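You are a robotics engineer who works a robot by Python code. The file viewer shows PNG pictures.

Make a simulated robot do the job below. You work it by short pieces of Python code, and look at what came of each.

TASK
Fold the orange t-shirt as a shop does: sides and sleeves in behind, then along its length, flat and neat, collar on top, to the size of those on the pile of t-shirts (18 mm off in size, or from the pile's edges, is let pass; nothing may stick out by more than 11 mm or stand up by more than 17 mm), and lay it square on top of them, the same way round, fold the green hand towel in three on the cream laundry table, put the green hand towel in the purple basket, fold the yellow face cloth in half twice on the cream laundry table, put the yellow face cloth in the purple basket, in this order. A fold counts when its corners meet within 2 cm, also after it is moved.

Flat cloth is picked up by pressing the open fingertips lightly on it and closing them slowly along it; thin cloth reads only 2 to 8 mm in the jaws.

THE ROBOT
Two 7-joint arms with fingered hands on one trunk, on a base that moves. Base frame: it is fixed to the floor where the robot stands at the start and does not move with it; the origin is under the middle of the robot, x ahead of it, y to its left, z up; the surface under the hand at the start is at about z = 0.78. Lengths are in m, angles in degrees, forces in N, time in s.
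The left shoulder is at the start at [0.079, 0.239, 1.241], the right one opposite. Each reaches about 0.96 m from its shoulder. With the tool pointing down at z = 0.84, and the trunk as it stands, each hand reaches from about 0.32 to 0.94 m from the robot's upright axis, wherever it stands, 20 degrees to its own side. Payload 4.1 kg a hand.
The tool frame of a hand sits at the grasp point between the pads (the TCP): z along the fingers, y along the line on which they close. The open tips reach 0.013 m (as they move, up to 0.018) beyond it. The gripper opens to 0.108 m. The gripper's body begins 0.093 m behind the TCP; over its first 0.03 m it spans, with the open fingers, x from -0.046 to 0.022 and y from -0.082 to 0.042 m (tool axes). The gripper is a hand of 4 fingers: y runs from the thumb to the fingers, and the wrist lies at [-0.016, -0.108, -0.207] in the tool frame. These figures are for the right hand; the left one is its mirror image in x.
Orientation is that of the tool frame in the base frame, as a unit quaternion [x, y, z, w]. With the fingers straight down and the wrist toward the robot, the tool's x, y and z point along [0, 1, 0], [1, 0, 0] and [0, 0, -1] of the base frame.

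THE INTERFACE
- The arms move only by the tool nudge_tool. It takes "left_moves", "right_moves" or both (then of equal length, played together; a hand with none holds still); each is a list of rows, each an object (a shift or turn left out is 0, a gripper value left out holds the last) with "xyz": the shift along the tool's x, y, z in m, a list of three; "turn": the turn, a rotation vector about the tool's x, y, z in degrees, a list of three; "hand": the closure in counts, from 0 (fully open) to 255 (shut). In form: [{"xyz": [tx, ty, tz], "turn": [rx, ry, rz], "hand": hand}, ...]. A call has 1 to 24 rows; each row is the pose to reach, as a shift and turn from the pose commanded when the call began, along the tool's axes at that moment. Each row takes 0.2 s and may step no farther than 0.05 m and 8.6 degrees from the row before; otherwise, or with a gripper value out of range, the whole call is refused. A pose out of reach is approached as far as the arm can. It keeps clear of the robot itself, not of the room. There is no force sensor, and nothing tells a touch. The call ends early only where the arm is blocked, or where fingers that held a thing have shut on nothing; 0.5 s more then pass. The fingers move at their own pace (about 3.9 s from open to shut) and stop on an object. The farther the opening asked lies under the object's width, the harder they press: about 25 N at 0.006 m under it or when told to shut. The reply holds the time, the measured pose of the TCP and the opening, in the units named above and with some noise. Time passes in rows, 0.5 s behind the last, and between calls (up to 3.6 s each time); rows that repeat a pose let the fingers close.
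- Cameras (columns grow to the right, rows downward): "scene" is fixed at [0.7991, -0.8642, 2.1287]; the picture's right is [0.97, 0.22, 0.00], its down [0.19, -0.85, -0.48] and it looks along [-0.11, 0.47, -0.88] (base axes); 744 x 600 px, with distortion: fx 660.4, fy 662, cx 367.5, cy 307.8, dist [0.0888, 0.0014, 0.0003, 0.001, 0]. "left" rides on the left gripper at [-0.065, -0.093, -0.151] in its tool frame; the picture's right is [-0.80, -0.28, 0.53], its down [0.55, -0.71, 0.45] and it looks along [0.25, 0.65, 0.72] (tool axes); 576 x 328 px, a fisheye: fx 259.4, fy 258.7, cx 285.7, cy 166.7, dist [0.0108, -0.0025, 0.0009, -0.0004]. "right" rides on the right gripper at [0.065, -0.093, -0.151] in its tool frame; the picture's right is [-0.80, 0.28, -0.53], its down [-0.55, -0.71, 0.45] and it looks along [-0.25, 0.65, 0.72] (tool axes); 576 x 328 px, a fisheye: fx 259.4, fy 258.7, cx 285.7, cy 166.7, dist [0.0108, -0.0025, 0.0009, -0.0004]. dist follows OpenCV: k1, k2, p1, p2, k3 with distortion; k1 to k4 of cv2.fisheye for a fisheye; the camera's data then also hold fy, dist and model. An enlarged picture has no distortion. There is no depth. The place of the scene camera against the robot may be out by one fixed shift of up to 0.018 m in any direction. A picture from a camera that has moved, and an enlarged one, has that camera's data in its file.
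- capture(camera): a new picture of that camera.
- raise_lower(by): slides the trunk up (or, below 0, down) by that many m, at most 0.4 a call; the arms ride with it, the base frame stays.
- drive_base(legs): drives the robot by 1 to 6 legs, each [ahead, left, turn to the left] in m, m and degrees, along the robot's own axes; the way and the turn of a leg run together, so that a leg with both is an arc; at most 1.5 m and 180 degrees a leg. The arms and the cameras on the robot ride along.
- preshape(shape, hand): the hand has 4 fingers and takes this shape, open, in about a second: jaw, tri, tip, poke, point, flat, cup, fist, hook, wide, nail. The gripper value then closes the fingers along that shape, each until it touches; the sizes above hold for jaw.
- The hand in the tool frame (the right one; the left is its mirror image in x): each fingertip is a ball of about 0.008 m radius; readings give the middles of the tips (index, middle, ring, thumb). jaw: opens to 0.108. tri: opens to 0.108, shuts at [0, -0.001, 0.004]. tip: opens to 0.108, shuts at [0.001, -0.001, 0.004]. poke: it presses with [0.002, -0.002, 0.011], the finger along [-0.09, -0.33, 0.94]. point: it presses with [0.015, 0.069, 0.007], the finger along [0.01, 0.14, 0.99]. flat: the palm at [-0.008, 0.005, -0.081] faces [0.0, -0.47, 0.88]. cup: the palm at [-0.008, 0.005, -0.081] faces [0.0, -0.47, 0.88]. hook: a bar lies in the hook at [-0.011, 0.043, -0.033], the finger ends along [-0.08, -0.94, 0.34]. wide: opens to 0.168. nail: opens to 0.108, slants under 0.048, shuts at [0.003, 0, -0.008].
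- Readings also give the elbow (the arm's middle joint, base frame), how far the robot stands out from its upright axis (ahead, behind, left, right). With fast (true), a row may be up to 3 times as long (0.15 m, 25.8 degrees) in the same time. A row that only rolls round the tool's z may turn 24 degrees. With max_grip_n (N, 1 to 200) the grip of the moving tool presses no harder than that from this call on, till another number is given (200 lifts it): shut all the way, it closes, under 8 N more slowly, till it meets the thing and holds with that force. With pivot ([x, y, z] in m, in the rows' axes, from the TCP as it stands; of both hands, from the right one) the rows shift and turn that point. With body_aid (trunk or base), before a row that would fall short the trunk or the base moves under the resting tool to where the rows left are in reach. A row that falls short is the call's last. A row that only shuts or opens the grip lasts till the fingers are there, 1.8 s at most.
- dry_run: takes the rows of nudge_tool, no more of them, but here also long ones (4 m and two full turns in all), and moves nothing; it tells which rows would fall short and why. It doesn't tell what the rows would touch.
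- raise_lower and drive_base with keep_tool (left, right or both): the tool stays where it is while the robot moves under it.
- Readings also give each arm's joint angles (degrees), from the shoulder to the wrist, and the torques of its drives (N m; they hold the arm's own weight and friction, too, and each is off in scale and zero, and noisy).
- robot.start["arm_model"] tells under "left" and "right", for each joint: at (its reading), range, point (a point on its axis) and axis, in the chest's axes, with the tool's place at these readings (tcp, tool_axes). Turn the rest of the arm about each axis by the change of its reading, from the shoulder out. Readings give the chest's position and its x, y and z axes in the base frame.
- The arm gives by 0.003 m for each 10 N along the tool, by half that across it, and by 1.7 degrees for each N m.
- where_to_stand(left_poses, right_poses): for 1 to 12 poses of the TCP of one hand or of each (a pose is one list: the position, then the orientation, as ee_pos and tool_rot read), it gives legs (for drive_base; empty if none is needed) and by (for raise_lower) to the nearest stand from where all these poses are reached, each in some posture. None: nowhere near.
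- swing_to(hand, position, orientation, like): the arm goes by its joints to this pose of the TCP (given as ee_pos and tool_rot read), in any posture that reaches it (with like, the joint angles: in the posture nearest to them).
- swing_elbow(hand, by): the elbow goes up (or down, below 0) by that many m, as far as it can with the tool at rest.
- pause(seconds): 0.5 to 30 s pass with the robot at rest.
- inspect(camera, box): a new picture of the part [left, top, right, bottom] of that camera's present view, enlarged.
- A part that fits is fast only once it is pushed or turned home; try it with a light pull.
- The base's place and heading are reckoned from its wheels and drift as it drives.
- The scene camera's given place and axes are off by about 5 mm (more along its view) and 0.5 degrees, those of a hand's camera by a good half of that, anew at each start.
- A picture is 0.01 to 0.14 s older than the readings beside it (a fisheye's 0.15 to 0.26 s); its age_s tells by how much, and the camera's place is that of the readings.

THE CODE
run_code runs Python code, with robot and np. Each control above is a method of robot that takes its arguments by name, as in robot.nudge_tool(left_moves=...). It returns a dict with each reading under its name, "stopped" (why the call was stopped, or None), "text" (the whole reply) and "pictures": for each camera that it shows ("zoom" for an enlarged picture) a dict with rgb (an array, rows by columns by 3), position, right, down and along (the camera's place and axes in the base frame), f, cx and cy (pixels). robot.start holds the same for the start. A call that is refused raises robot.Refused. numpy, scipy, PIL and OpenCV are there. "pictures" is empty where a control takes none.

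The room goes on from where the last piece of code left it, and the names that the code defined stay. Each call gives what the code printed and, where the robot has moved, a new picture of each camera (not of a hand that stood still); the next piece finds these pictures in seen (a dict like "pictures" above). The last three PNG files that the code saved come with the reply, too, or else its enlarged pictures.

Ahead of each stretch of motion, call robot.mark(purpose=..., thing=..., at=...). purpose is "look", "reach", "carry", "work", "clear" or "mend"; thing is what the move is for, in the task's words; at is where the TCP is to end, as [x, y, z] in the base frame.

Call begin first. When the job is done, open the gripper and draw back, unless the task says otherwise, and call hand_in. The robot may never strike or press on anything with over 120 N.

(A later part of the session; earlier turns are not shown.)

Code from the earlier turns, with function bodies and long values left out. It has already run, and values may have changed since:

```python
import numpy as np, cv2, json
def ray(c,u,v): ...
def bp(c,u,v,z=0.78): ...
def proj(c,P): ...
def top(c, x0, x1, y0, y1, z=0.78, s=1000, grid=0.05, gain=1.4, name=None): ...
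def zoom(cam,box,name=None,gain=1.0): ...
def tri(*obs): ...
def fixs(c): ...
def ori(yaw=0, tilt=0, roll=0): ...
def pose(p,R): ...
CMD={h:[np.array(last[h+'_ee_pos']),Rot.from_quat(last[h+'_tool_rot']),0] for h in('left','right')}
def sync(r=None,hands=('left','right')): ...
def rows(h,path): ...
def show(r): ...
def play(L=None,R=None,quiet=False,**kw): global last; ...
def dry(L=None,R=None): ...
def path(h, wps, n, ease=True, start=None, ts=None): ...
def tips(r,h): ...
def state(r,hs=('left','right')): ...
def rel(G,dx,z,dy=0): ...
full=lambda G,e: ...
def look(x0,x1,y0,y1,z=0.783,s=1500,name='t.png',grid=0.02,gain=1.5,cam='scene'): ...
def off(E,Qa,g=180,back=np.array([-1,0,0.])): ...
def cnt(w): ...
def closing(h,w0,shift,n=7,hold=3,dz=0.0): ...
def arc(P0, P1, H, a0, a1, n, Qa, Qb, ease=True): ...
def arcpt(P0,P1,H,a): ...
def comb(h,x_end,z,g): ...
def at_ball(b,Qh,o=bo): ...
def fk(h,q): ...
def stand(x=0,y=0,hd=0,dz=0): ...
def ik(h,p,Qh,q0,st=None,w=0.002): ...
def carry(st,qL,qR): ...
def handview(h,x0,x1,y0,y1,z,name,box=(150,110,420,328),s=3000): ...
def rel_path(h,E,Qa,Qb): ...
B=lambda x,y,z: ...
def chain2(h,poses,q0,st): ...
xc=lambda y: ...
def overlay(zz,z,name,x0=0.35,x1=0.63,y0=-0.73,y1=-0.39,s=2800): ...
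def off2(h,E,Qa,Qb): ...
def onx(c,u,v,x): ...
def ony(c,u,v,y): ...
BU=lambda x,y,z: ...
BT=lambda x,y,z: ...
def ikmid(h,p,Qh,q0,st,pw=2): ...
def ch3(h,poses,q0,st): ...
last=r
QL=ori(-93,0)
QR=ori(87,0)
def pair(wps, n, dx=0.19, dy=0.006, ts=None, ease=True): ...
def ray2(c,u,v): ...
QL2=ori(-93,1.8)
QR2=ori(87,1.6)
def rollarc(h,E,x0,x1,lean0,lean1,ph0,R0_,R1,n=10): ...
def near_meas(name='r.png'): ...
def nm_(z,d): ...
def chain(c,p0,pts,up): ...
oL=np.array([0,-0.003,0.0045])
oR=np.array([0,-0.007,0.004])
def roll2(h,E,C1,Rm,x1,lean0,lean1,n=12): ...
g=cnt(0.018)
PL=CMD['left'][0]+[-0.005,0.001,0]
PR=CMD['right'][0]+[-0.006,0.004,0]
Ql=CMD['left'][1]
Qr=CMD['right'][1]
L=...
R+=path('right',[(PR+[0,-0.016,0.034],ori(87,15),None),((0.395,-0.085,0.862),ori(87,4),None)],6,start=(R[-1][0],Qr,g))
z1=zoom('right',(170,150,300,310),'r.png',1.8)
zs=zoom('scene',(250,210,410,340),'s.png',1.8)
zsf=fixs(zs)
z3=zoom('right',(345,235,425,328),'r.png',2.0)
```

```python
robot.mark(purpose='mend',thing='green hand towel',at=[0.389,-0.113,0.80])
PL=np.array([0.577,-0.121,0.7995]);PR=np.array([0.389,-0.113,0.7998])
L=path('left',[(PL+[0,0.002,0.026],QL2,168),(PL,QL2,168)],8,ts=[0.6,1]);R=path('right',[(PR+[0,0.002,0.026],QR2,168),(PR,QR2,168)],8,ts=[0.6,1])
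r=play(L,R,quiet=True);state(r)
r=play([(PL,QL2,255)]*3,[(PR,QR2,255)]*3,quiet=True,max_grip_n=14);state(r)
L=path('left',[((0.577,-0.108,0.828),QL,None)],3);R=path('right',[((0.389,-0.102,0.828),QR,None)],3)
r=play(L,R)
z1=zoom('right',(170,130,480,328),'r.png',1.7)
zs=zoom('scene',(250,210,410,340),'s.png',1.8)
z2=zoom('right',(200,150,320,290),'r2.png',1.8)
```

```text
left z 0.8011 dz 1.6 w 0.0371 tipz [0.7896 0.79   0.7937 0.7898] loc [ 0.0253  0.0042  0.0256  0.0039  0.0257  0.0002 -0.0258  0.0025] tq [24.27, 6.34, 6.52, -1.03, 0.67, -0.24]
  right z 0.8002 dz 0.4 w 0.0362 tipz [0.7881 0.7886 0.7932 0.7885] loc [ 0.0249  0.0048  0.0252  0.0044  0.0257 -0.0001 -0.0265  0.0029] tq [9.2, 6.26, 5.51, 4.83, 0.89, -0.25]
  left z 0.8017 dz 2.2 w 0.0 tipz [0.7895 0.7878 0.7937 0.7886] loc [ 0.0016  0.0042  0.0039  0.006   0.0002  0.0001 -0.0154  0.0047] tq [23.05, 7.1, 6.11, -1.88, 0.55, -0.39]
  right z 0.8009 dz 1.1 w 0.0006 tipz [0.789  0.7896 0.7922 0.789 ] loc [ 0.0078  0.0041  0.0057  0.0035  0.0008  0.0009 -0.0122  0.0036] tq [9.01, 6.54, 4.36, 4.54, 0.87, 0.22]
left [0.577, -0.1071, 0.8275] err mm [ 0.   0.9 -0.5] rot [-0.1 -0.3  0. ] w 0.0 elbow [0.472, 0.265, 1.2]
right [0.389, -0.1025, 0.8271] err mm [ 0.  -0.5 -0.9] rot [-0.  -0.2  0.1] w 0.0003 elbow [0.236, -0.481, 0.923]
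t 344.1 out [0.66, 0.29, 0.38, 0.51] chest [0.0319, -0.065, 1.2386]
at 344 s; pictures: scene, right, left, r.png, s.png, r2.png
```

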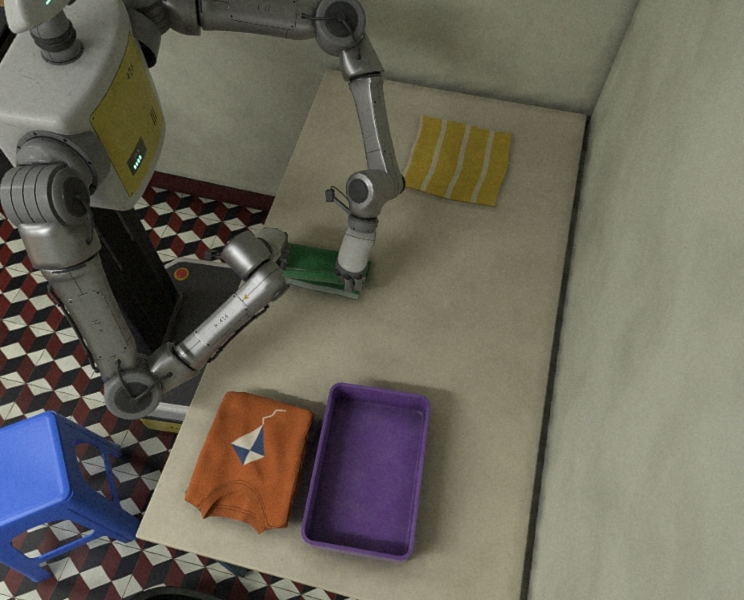

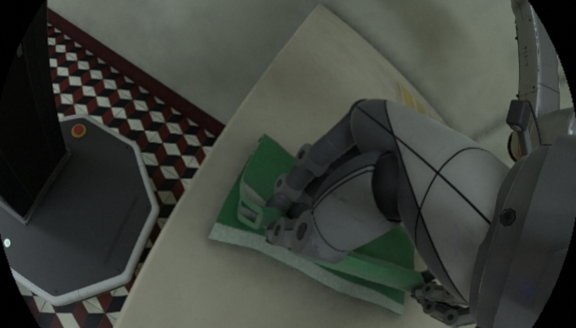

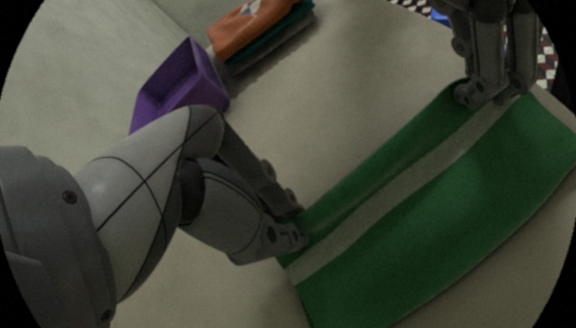

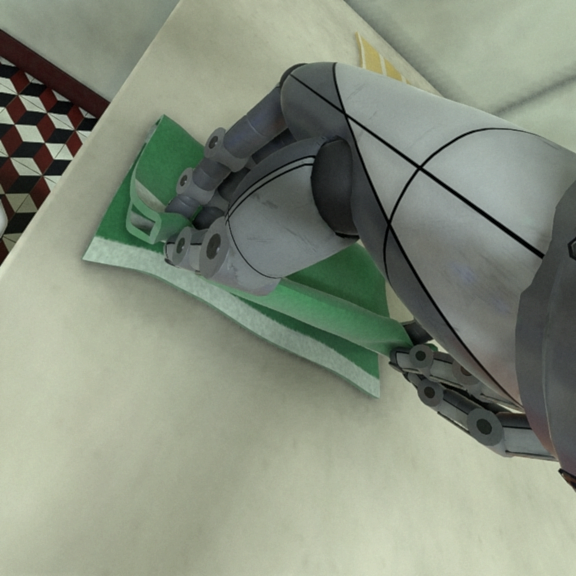

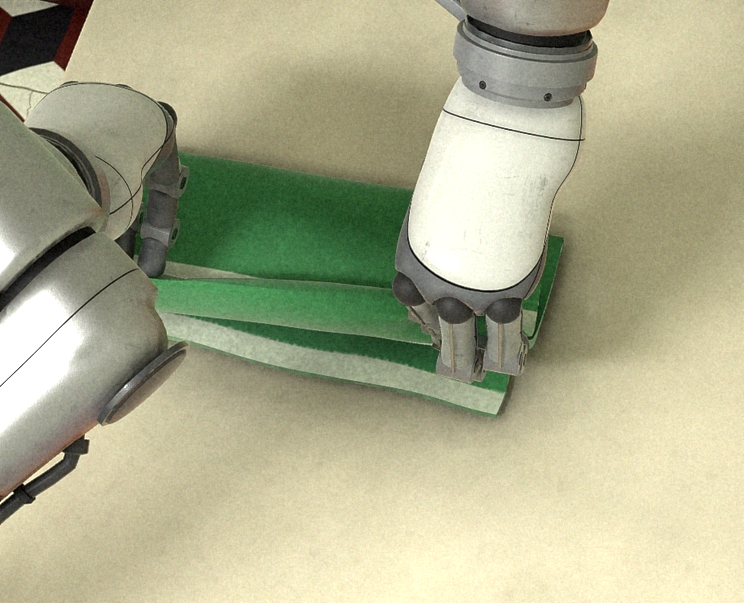

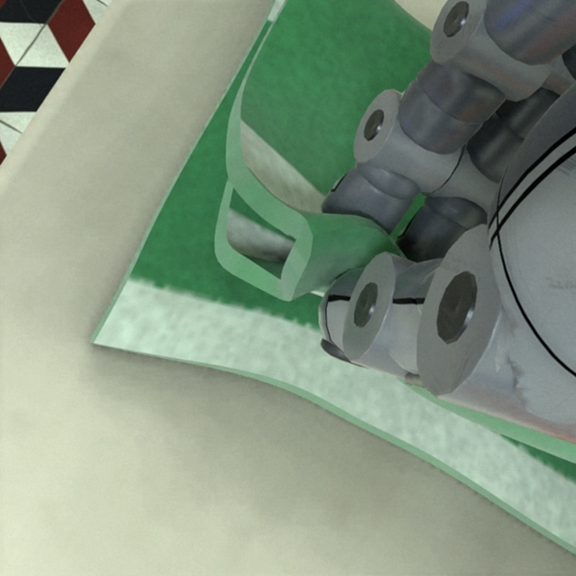

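```python
robot.mark(purpose='mend',thing='green hand towel',at=[0.402,0.10,0.806])
ts=[0.25,0.5,0.77,1]
L=path('left',[((0.579,-0.066,0.868),QL,None),((0.582,-0.008,0.882),QL,None),((0.586,0.052,0.856),QL,None),((0.589,0.088,0.806),QL,None)],12,ts=ts)
R=path('right',[((0.391,-0.062,0.868),QR,None),((0.394,-0.002,0.882),QR,None),((0.398,0.060,0.856),QR,None),((0.401,0.099,0.806),QR,None)],12,ts=ts)
r=play(L,R,quiet=True)
PR=CMD['right'][0].copy();g=cnt(0.02)
R=[(PR,QR,g)]*2+path('right',[(PR+[0,-0.002,0.028],QR,None),((0.397,0.02,0.836),QR,222)],7,start=(PR,QR,g))
r=play(None,R)
zr=handview('right',0.33,0.67,-0.16,0.14,0.786,'r.png',box=(60,60,500,328),s=2500)
zl=handview('left',0.33,0.67,-0.16,0.14,0.786,'l.png',box=(200,0,576,328),s=2500)
z2=zoom('right',(170,110,330,328),'r2.png',1.8)
```

```text
left [0.589, 0.0902, 0.8061] err mm [0.  2.2 0.1] rot [-0.2 -0.3 -0.1] w 0.0 elbow [0.404, 0.403, 1.183]
right [0.3967, 0.0189, 0.8352] err mm [-0.3 -1.1 -0.8] rot [ 0.1 -0.2  0. ] w 0.0141 elbow [0.294, -0.375, 0.907]
t 350.7 out [0.66, 0.29, 0.53, 0.4] chest [0.0317, -0.0636, 1.2392]
at 351 s; pictures: scene, right, left, r.png, l.png, r2.png
```

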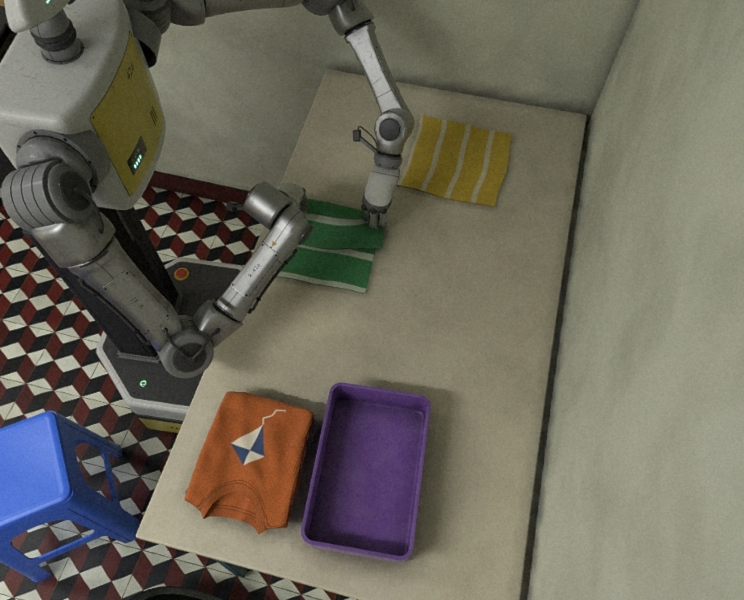

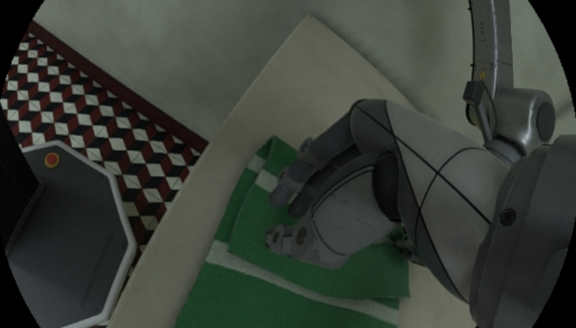

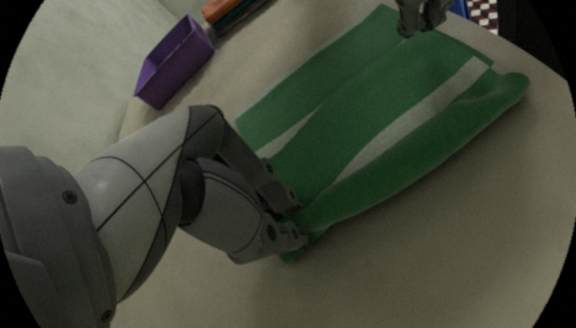

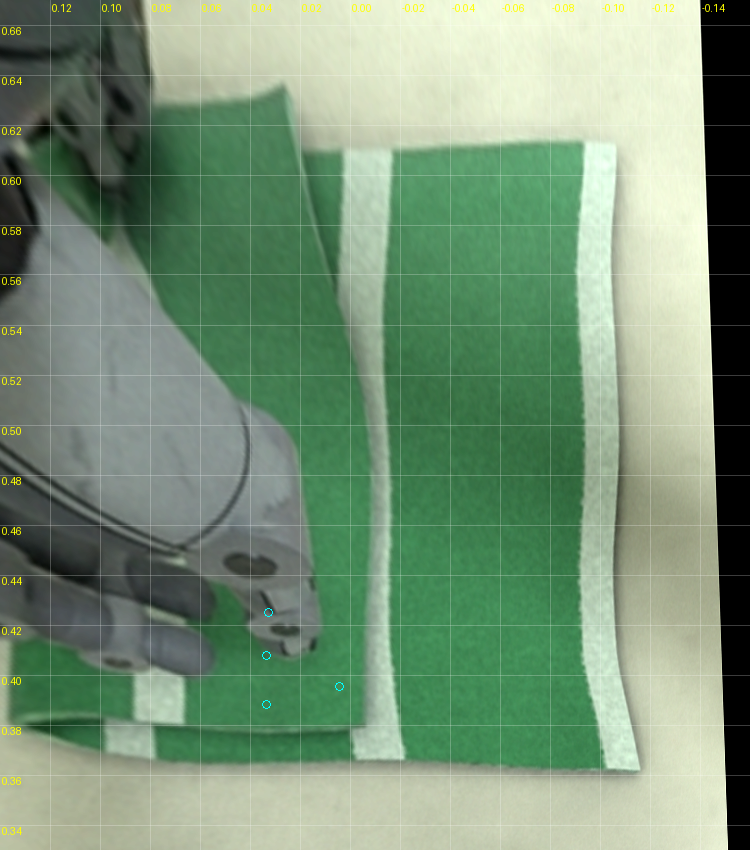

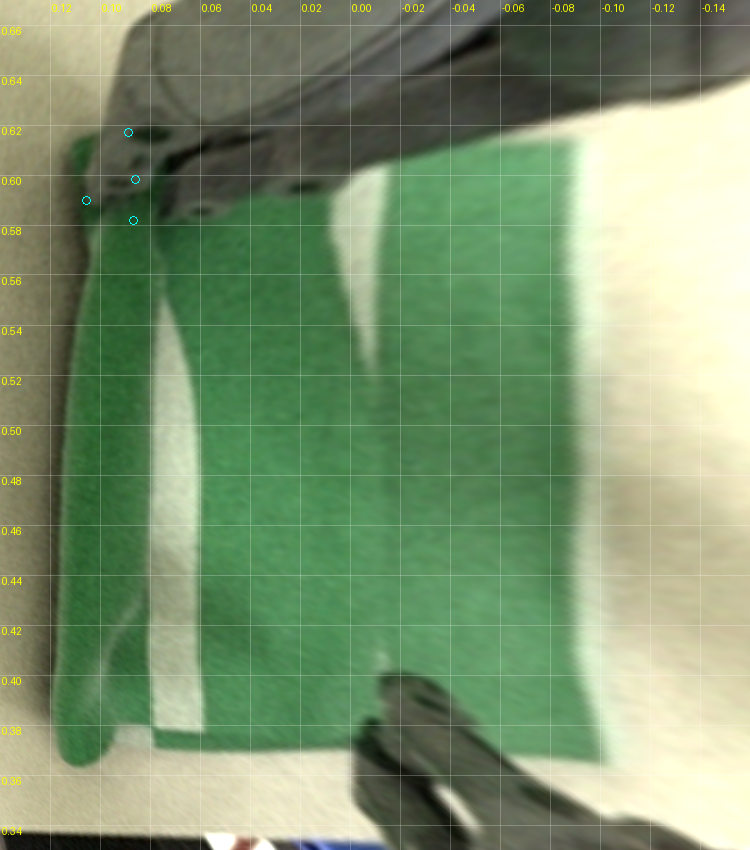

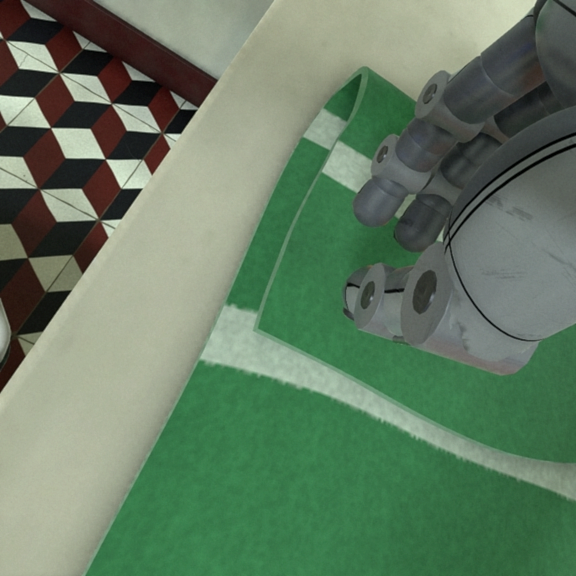

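```python
robot.mark(purpose='mend',thing='green hand towel',at=[0.40,0.102,0.794])
Qg=ori(87,-2);PR=np.array([0.400,0.1025,0.7938])
R=path('right',[((0.399,0.085,0.832),Qg,160),(PR+[0,0,0.02],Qg,155),(PR,Qg,155)],10,ts=[0.5,0.72,1])
r=play(None,R,quiet=True);state(r,('right',));print(tips(r,'right'))
z0=zoom('right',(200,150,340,300),'r0.png',1.9)
r=play(None,[(PR,Qg,255)]*4,max_grip_n=14);state(r,('right',));print(tips(r,'right'))
z1=zoom('right',(200,150,340,300),'r.png',1.9)
zl=handview('left',0.33,0.67,-0.16,0.14,0.786,'l.png',box=(200,0,576,328),s=2500)
```

```text
right z 0.7955 dz 1.7 w 0.041 tipz [0.7828 0.7825 0.7856 0.7854] loc [ 0.0291  0.0035  0.0296  0.0038  0.0296  0.0007 -0.029   0.0033] tq [15.1, -3.0, 4.38, 4.74, 0.5, -0.44]
[[0.3926 0.1316 0.7908]
 [0.4117 0.1312 0.7905]
 [0.4297 0.1304 0.7936]
 [0.4008 0.0731 0.7934]]
left [0.5889, 0.0902, 0.8061] err mm [-0.1  2.2  0.1] rot [-0.2 -0.3 -0.1] w 0.0 elbow [0.404, 0.403, 1.183]
right [0.4005, 0.1017, 0.7958] err mm [ 0.5 -0.8  2. ] rot [-0.4 -0.   0.1] w 0.0013 elbow [0.308, -0.301, 0.905]
t 356.3 out [0.66, 0.29, 0.53, 0.32] chest [0.0313, -0.0634, 1.2393]
  right z 0.7958 dz 2.0 w 0.0013 tipz [0.7841 0.7827 0.7873 0.7864] loc [ 0.0008  0.0037  0.0014  0.0051  0.0015  0.0005 -0.0216  0.0023] tq [13.82, -3.22, 4.02, 4.7, 0.72, -0.91]
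[[0.394  0.1027 0.7921]
 [0.4105 0.1024 0.7907]
 [0.4293 0.1017 0.7953]
 [0.4008 0.08   0.7944]]
at 356 s; pictures: scene, right, r0.png, r.png, l.png
```

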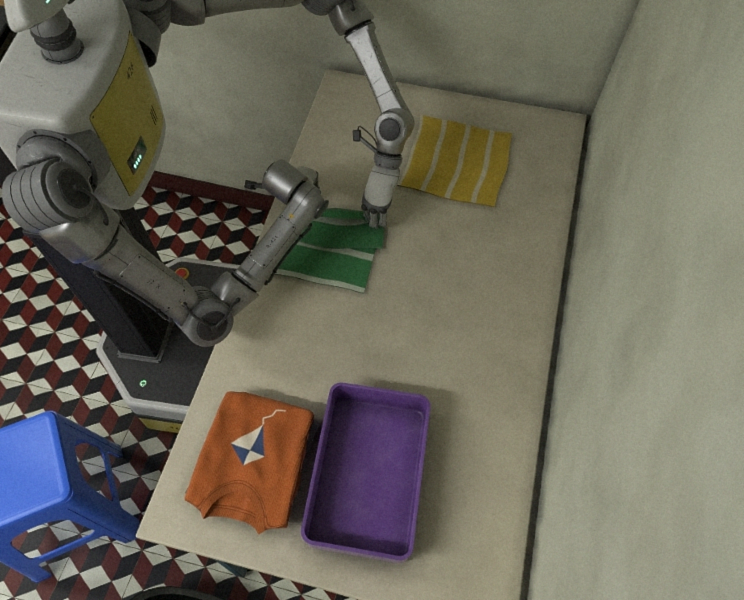

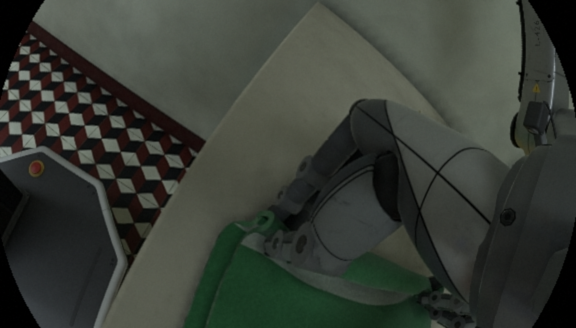

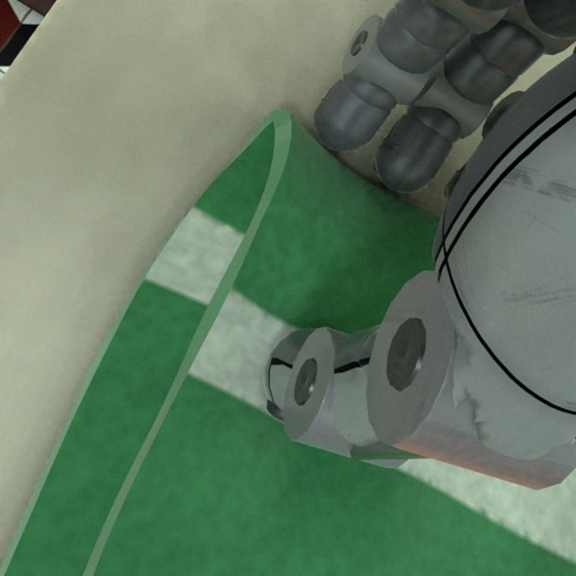

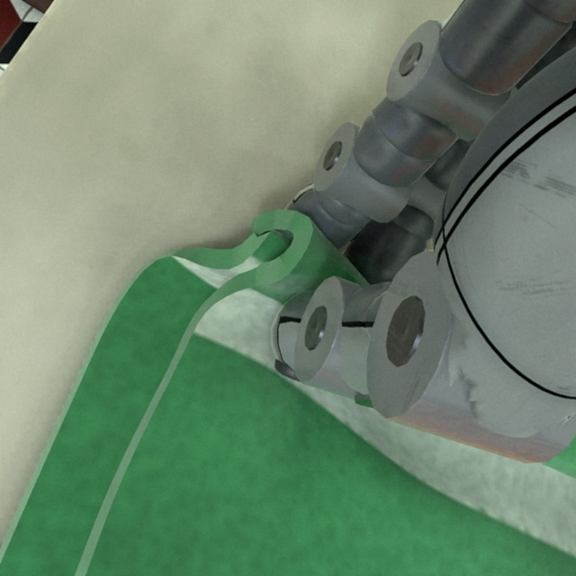

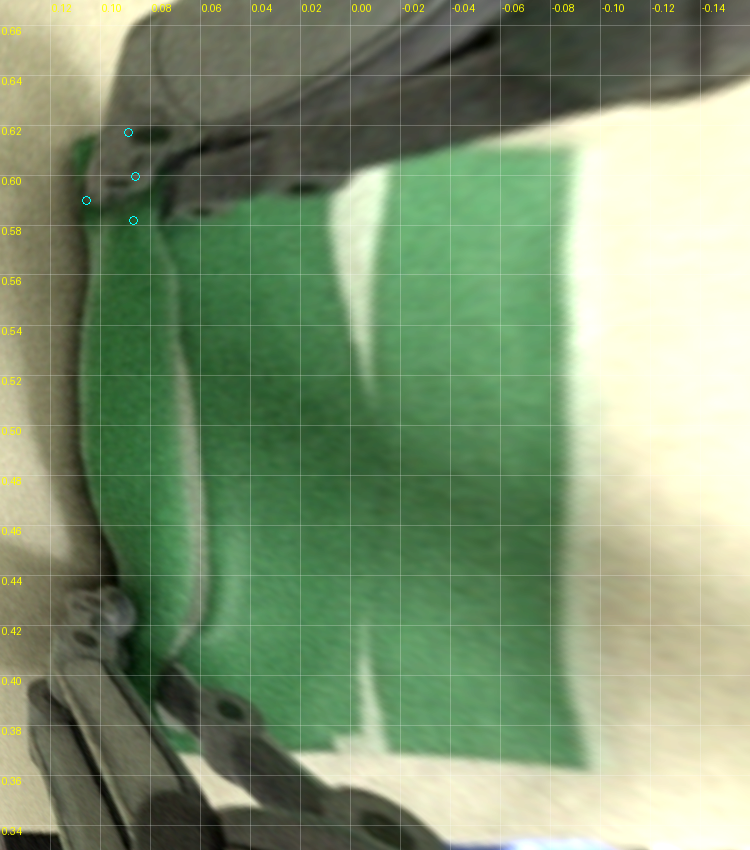

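```python
import inspect as _i
print(CMD)
for c in ('scene','left','right'):
    r_=robot.capture(camera=c)
    from PIL import Image
    Image.fromarray(r_['pictures'][c]['rgb']).save(f'cap_{c}.png')
print(r_['text'][:2500])
```

```text
{'left': [array([0.589, 0.088, 0.806]), Rotation.from_matrix(array([[ 0.9986, -0.0523,  0.    ],
                            [-0.0523, -0.9986, -0.    ],
                            [ 0.    ,  0.    , -1.    ]])), 255], 'right': [array([0.4   , 0.1025, 0.7938]), Rotation.from_matrix(array([[-0.9986,  0.0523, -0.0018],
                            [ 0.0523,  0.998 , -0.0349],
                            [-0.    , -0.0349, -0.9994]])), 255]}
taken
at 356 s; pictures: cap_scene.png, cap_left.png, cap_right.png
```

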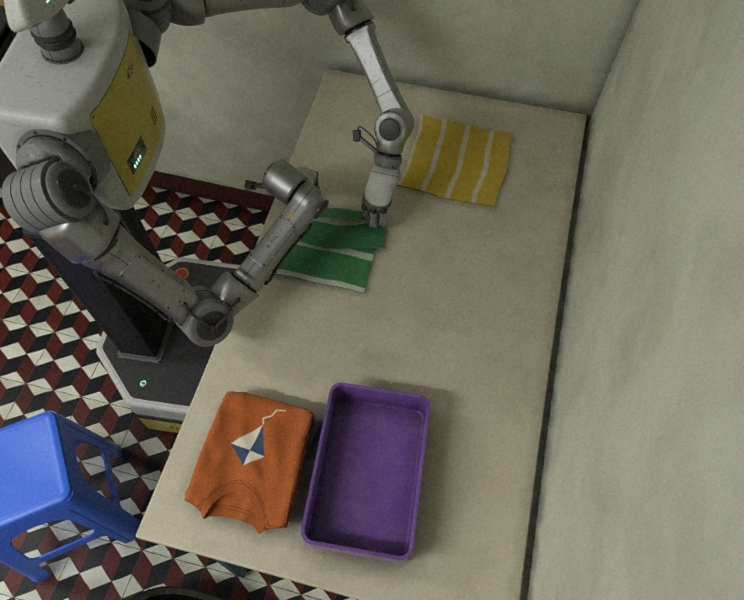

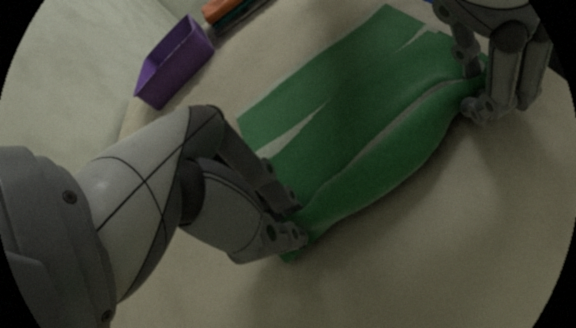

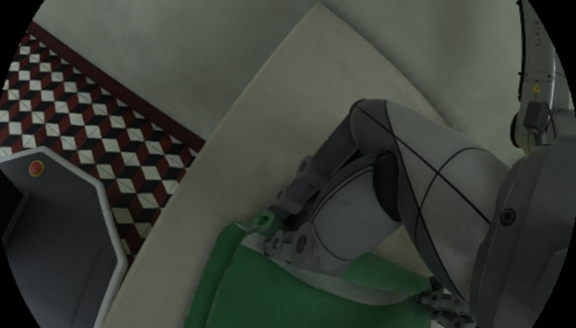

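```python
zl=zoom('left',(200,0,520,300),'zl.png',1.8)
zr=zoom('right',(130,150,500,328),'zr.png',1.8)
zs=zoom('scene',(260,190,410,310),'zs.png',1.5)
state(last)
print(oL,oR)
```

```text
left z 0.8061 dz 0.1 w 0.0 tipz [0.7928 0.7922 0.7982 0.7944] loc [ 0.0039  0.0053  0.0037  0.006   0.0002  0.0001 -0.0153  0.0036] tq [23.29, 9.53, 7.3, -1.05, 0.94, 0.04]
  right z 0.7958 dz 2.0 w 0.0013 tipz [0.7841 0.7827 0.7873 0.7864] loc [ 0.0008  0.0037  0.0014  0.0051  0.0015  0.0005 -0.0216  0.0023] tq [13.82, -3.22, 4.02, 4.7, 0.72, -0.91]
[ 0.     -0.003   0.0045] [ 0.    -0.007  0.004]
at 356 s; pictures: zl.png, zr.png, zs.png
```

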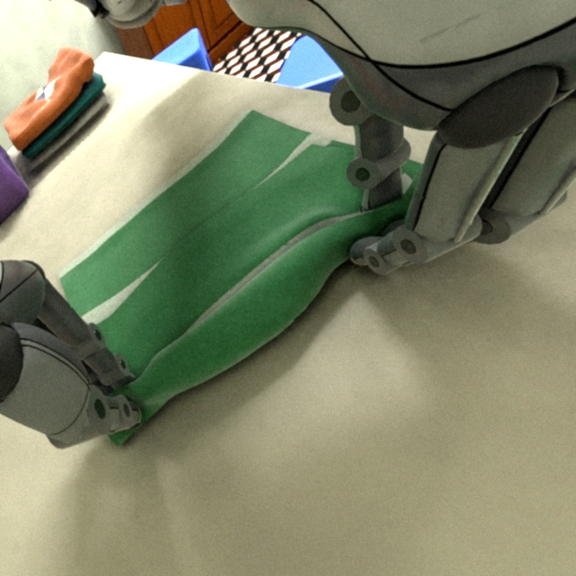

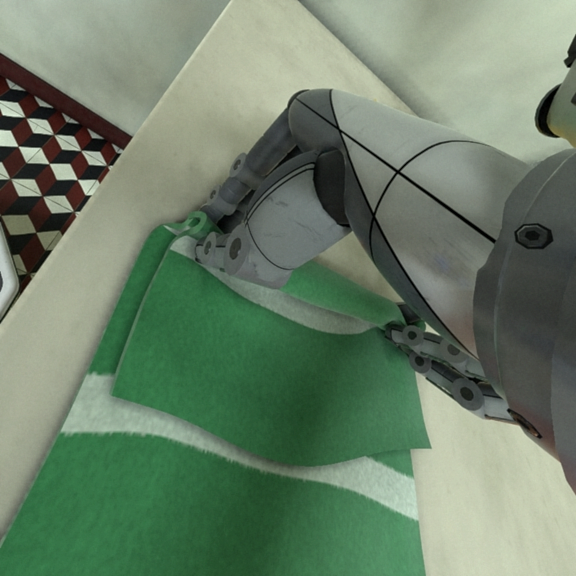

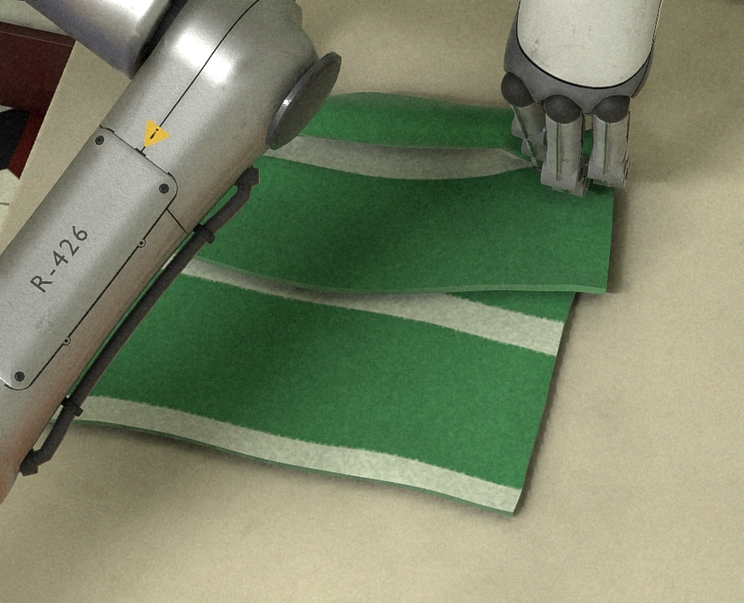

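```python
robot.mark(purpose='work',thing='green hand towel',at=[0.389,0.022,0.94])
ts=[0.2,0.62,1]
L=path('left',[(np.array([0.587,0.086,0.83]),QL,None),(np.array([0.581,0.05,0.885]),QL,None),(np.array([0.578,0.008,0.94]),QL,None)],12,ts=ts)
R=path('right',[(np.array([0.398,0.10,0.822]),QR,None),(np.array([0.392,0.063,0.883]),QR,None),(np.array([0.389,0.022,0.94]),QR,None)],12,ts=ts)
print(robot.dry_run(left_moves=rows('left',L),right_moves=rows('right',R))['text'][:600])
r=play(L,R,max_grip_n=14);state(r)
zl=zoom('left',(200,0,576,328),'zl.png',1.8)
zr=zoom('right',(60,60,500,328),'zr.png',1.8)
zs=zoom('scene',(260,160,420,310),'zs.png',1.5)
```

```text
every row is in reach
left fingertips at the last pose, as now bent (base frame): [[0.571, 0.005, 0.935], [0.589, 0.004, 0.934], [0.606, 0.007, 0.94], [0.579, 0.024, 0.936]]
right fingertips at the last pose, as now bent (base frame): [[0.383, 0.023, 0.935], [0.399, 0.022, 0.934], [0.417, 0.021, 0.938], [0.389, 0.001, 0.936]]
left [0.5785, 0.0084, 0.9399] err mm [ 0.5  0.4 -0.1] rot [-0.2 -0.2  0. ] w 0.0 elbow [0.431, 0.374, 1.283]
right [0.3893, 0.021, 0.9391] err mm [ 0.3 -1.  -0.9] rot [-0.2 -0.2  0.3] w 0.0006 elbow [0.349, -0.339, 0.934]
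t 359.9 out [0.67, 0.29, 0.5, 0.37] chest [0.0323, -0.0635, 1.2395]
  left z 0.9399 dz -0.1 w 0.0 tipz [0.9266 0.926  0.9319 0.9282] loc [ 0.0039  0.0053  0.0037  0.006   0.0002  0.0001 -0.0153  0.0036] tq [24.88, 7.98, 8.38, -1.7, 1.14, -0.25]
  right z 0.9391 dz -0.9 w 0.0006 tipz [0.9272 0.926  0.9307 0.9279] loc [ 0.002   0.0039  0.0014  0.0051  0.0015  0.0005 -0.0204  0.0033] tq [18.47, -1.32, 6.65, 4.51, 0.96, -1.14]
at 360 s; pictures: scene, right, left, zl.png, zr.png, zs.png
```

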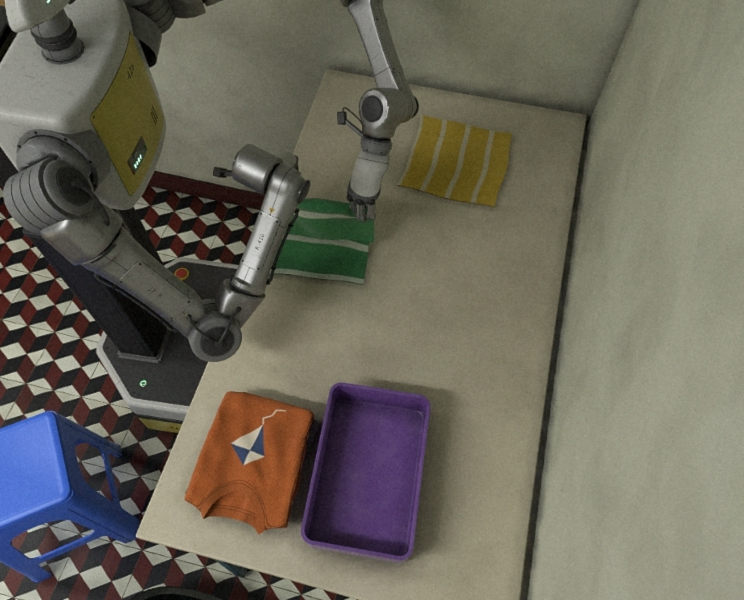

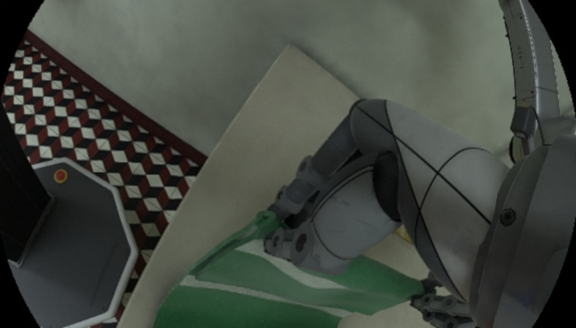

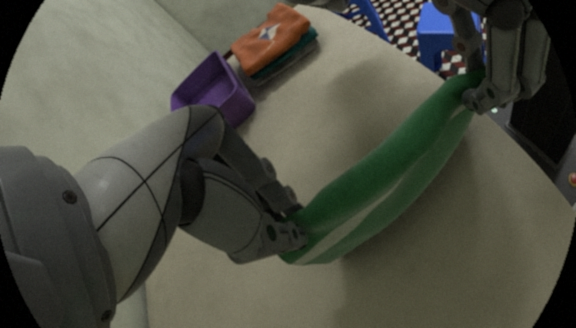

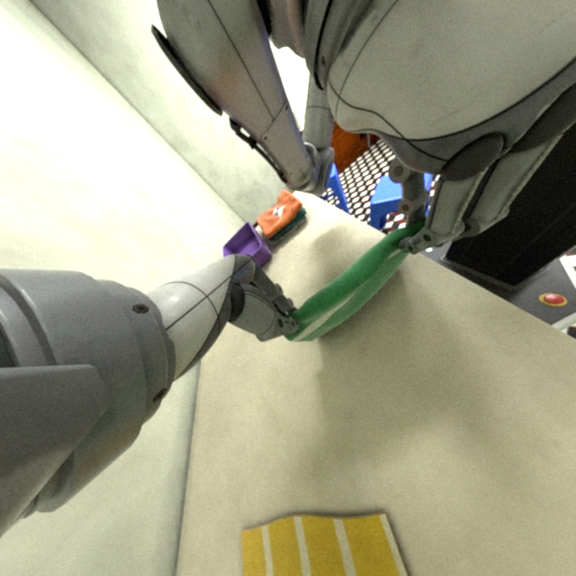

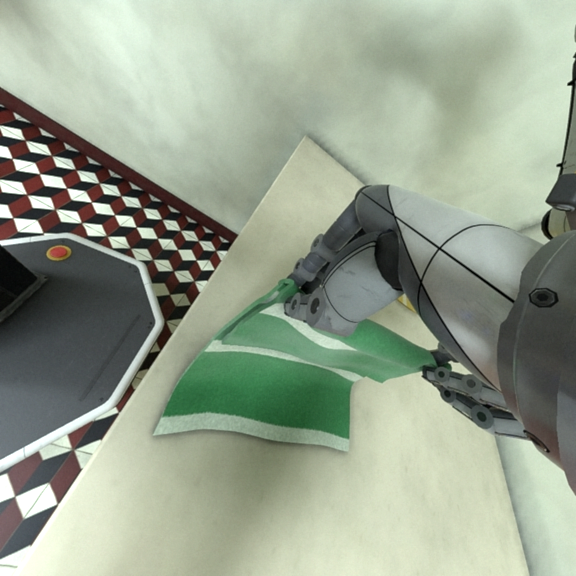

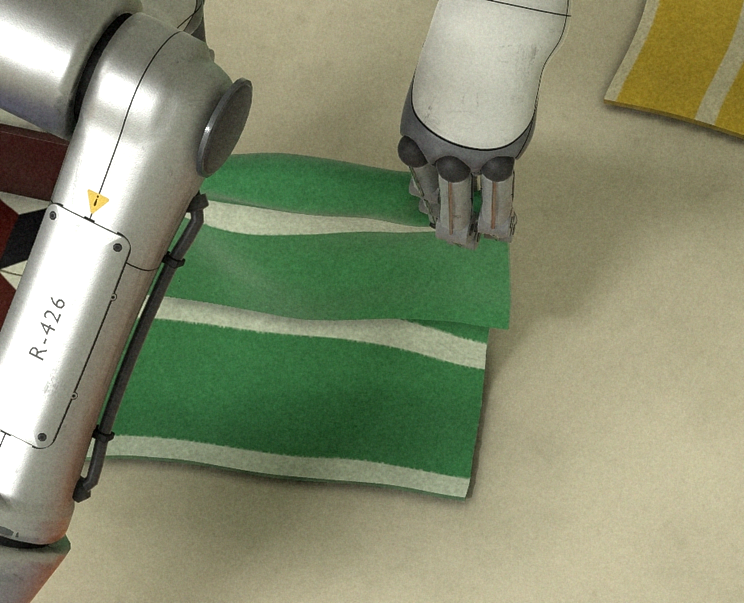

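```python
zr=zoom('right',(160,190,320,328),'zr.png',1.8)
zr2=zoom('right',(280,230,440,328),'zr2.png',1.8)
zs=fixs(zoom('scene',(320,200,400,290),'zs.png',1.5))
```

```text
at 360 s; pictures: zr.png, zr2.png, zs.png
```

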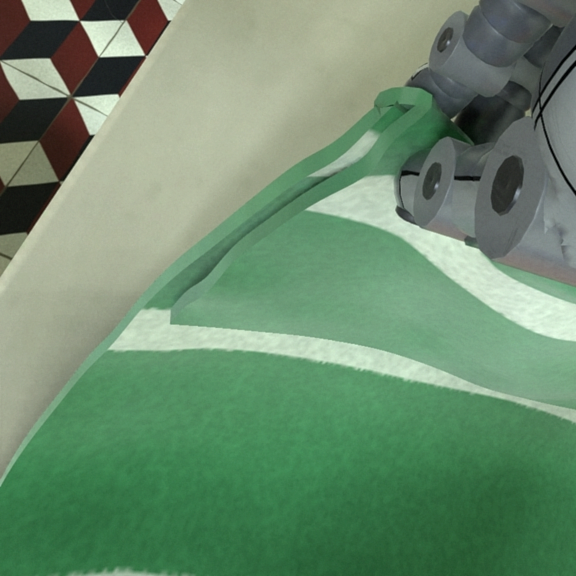

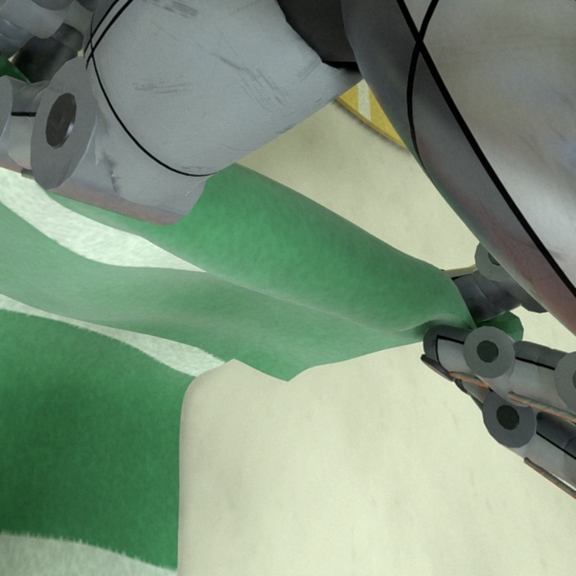

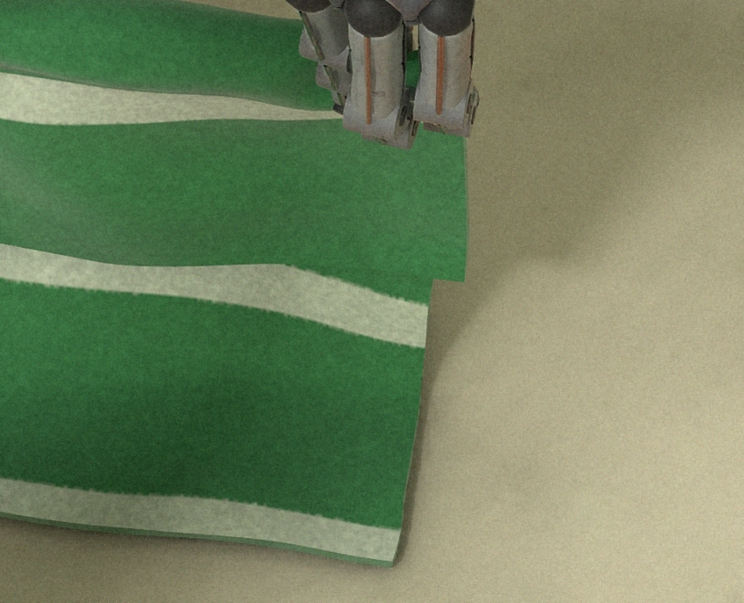

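```python
print('B far',tri((zr2,289,380),(zs,465,281)))
print('stripe2 far outer',tri((zr2,192,378),(zs,425,347)))
print('A far',bp(zs,394,566,0.783))
print('stripe1 inner far',tri((zr2,178,568),(zs,401,528)))
zrw=zoom('right',(100,200,330,328),'zr3.png',1.8)
zl=zoom('left',(400,40,520,160),'zl.png',1.8)
for y in (0.0,0.01,0.02):
    print(y,'Bnear',ony(zr,172,324,y),'s4 outer',ony(zr,308,211,y),'s4 inner',ony(zr,365,177,y))
for y in (0.01,0.02,0.03):
    print(y,'s3 low',ony(zr,312,177,y),'s3 up',ony(zr,375,130,y),'s2 inner',ony(zr,143,309,y-0.02),'s2 outer',ony(zr,108,350,y-0.03))
print(bp(zr,143,309,0.79),bp(zr,108,350,0.784))
```

```text
B far (array([0.6125, 0.003 , 0.8362]), array([0.0016, 0.0016]))
stripe2 far outer (array([ 0.5983, -0.0005,  0.7924]), array([0., 0.]))
A far [ 0.6067 -0.087   0.783 ]
stripe1 inner far (array([ 0.6061, -0.0699,  0.7831]), array([0.0013, 0.0013]))
0.0 Bnear [0.4038 0.     0.6589] s4 outer [0.3793 0.     0.8895] s4 inner [0.3782 0.     0.9269]
0.01 Bnear [0.416  0.01   0.5966] s4 outer [0.388  0.01   0.8606] s4 inner [0.3867 0.01   0.9033]
0.02 Bnear [0.4282 0.02   0.5342] s4 outer [0.3967 0.02   0.8316] s4 inner [0.3951 0.02   0.8797]
0.01 s3 low [0.3776 0.01   0.8867] s3 up [0.3753 0.01   0.9305] s2 inner [ 0.3766 -0.01    0.7278] s2 outer [ 0.3812 -0.02    0.6586]
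0.02 s3 low [0.385 0.02  0.861] s3 up [0.3823 0.02   0.9104] s2 inner [0.3862 0.     0.6665] s2 outer [ 0.3938 -0.01    0.5708]
0.03 s3 low [0.3923 0.03   0.8353] s3 up [0.3894 0.03   0.8902] s2 inner [0.3959 0.01   0.6053] s2 outer [0.4064 0.     0.4829]
[ 0.3667 -0.0202  0.79  ] [ 0.3633 -0.0343  0.784 ]
at 360 s; pictures: zr3.png, zl.png
```

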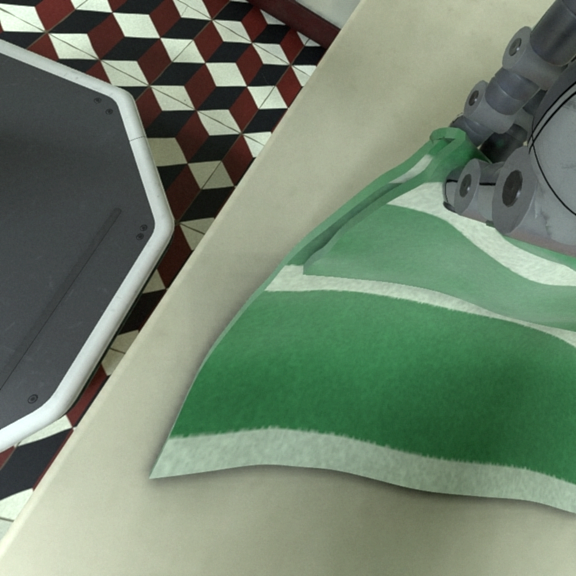

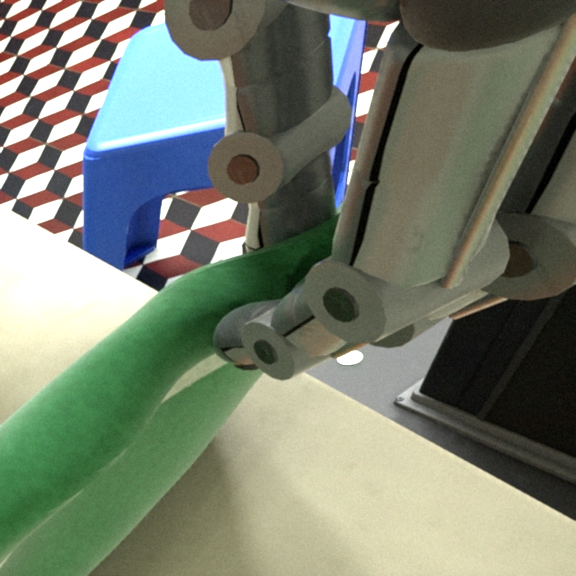

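```python
A0=bp(zrw,150,478,0.783);print(A0,bp(zrw,170,437,0.783))
print('mid',chain(zr,A0,[(108,350,0.090),(143,309,0.020),(312,177,0.079),(375,130,0.02)],True))
for z0 in (0.90,0.905,0.91,0.915,0.92):
    p=bp(zr,308,211,z0)
    print(z0,np.round(p,3),chain(zr,p,[(172,324,0.075)],False)[1],chain(zr,p,[(365,177,0.02)],True)[1])
print(tips(last,'right'))
```

```text
[ 0.3561 -0.1132  0.783 ] [ 0.3554 -0.0993  0.783 ]
mid [[ 0.356 -0.113  0.783]
 [ 0.356 -0.04   0.836]
 [ 0.357 -0.03   0.853]
 [ 0.366 -0.006  0.928]
 [ 0.37   0.003  0.945]]
0.9 [ 0.376 -0.004  0.9  ] [ 0.37  -0.027  0.829] [0.381 0.004 0.918]
0.905 [ 0.375 -0.005  0.905] [ 0.37  -0.028  0.834] [0.38  0.002 0.923]
0.91 [ 0.373 -0.007  0.91 ] [ 0.369 -0.029  0.838] [ 0.378 -0.001  0.928]
0.915 [ 0.372 -0.009  0.915] [ 0.368 -0.03   0.843] [ 0.376 -0.003  0.934]
0.92 [ 0.37  -0.011  0.92 ] [ 0.367 -0.03   0.848] [ 0.374 -0.005  0.939]
[[0.3836 0.0233 0.9352]
 [0.3993 0.0219 0.934 ]
 [0.4181 0.0211 0.9387]
 [0.389  0.0006 0.9359]]
at 360 s; pictures: none, as the robot has not moved
```

```python
robot.mark(purpose='work',thing='green hand towel',at=[0.381,0.128,0.808])
ts=[0.33,0.66,1]
L=path('left',[((0.574,0.055,0.905),QL,None),((0.571,0.095,0.862),QL,None),((0.571,0.126,0.810),QL,None)],12,ts=ts)
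R=path('right',[((0.385,0.068,0.905),QR,None),((0.382,0.104,0.862),QR,None),((0.381,0.128,0.808),QR,None)],12,ts=ts)
d=robot.dry_run(left_moves=rows('left',L),right_moves=rows('right',R));print(d['text'][:300])
if 'every row' in d['text']:
    r=play(L,R);state(r);print(r['right_joint angles'])
    zr=handview('right',0.32,0.66,-0.14,0.18,0.786,'r.png',box=(60,60,500,328),s=2500)
    z2=zoom('right',(130,170,330,328),'r2.png',1.8)
    zs=fixs(zoom('scene',(260,180,410,310),'s.png',1.6))
```

```text
every row is in reach
left fingertips at the last pose, as now bent (base frame): [[0.564, 0.123, 0.805], [0.582, 0.122, 0.804], [0.599, 0.125, 0.81], [0.572, 0.142, 0.806]]
right fingertips at the last pose, as now bent (base frame): [[0.375, 0.13, 0.803], [0.391, 0.128, 0.802], [0.409, 0.127, 0.80
left [0.5709, 0.1271, 0.8095] err mm [-0.1  1.1 -0.5] rot [ 0.   0.  -0.1] w 0.0 elbow [0.383, 0.431, 1.191]
right [0.3811, 0.1278, 0.8071] err mm [ 0.1 -0.2 -0.9] rot [-0.2 -0.2  0.3] w 0.0006 elbow [0.304, -0.286, 0.904]
t 362.8 out [0.64, 0.29, 0.56, 0.31] chest [0.0317, -0.0624, 1.2396]
  left z 0.8095 dz -0.5 w 0.0 tipz [0.7962 0.7955 0.8014 0.7979] loc [ 0.0039  0.0053  0.0037  0.006   0.0002  0.0001 -0.0153  0.0036] tq [23.27, 10.57, 7.35, -0.81, 0.93, -0.1]
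  right z 0.8071 dz -0.9 w 0.0006 tipz [0.7952 0.794  0.7987 0.7959] loc [ 0.002   0.0039  0.0014  0.0051  0.0015  0.0005 -0.0204  0.0033] tq [16.28, -5.53, 6.07, 7.26, 1.19, -0.9]
[26.1, 5.6, -47.5, 102.0, -142.3, 77.7, 159.2]
at 363 s; pictures: scene, right, left, r.png, r2.png, s.png
```

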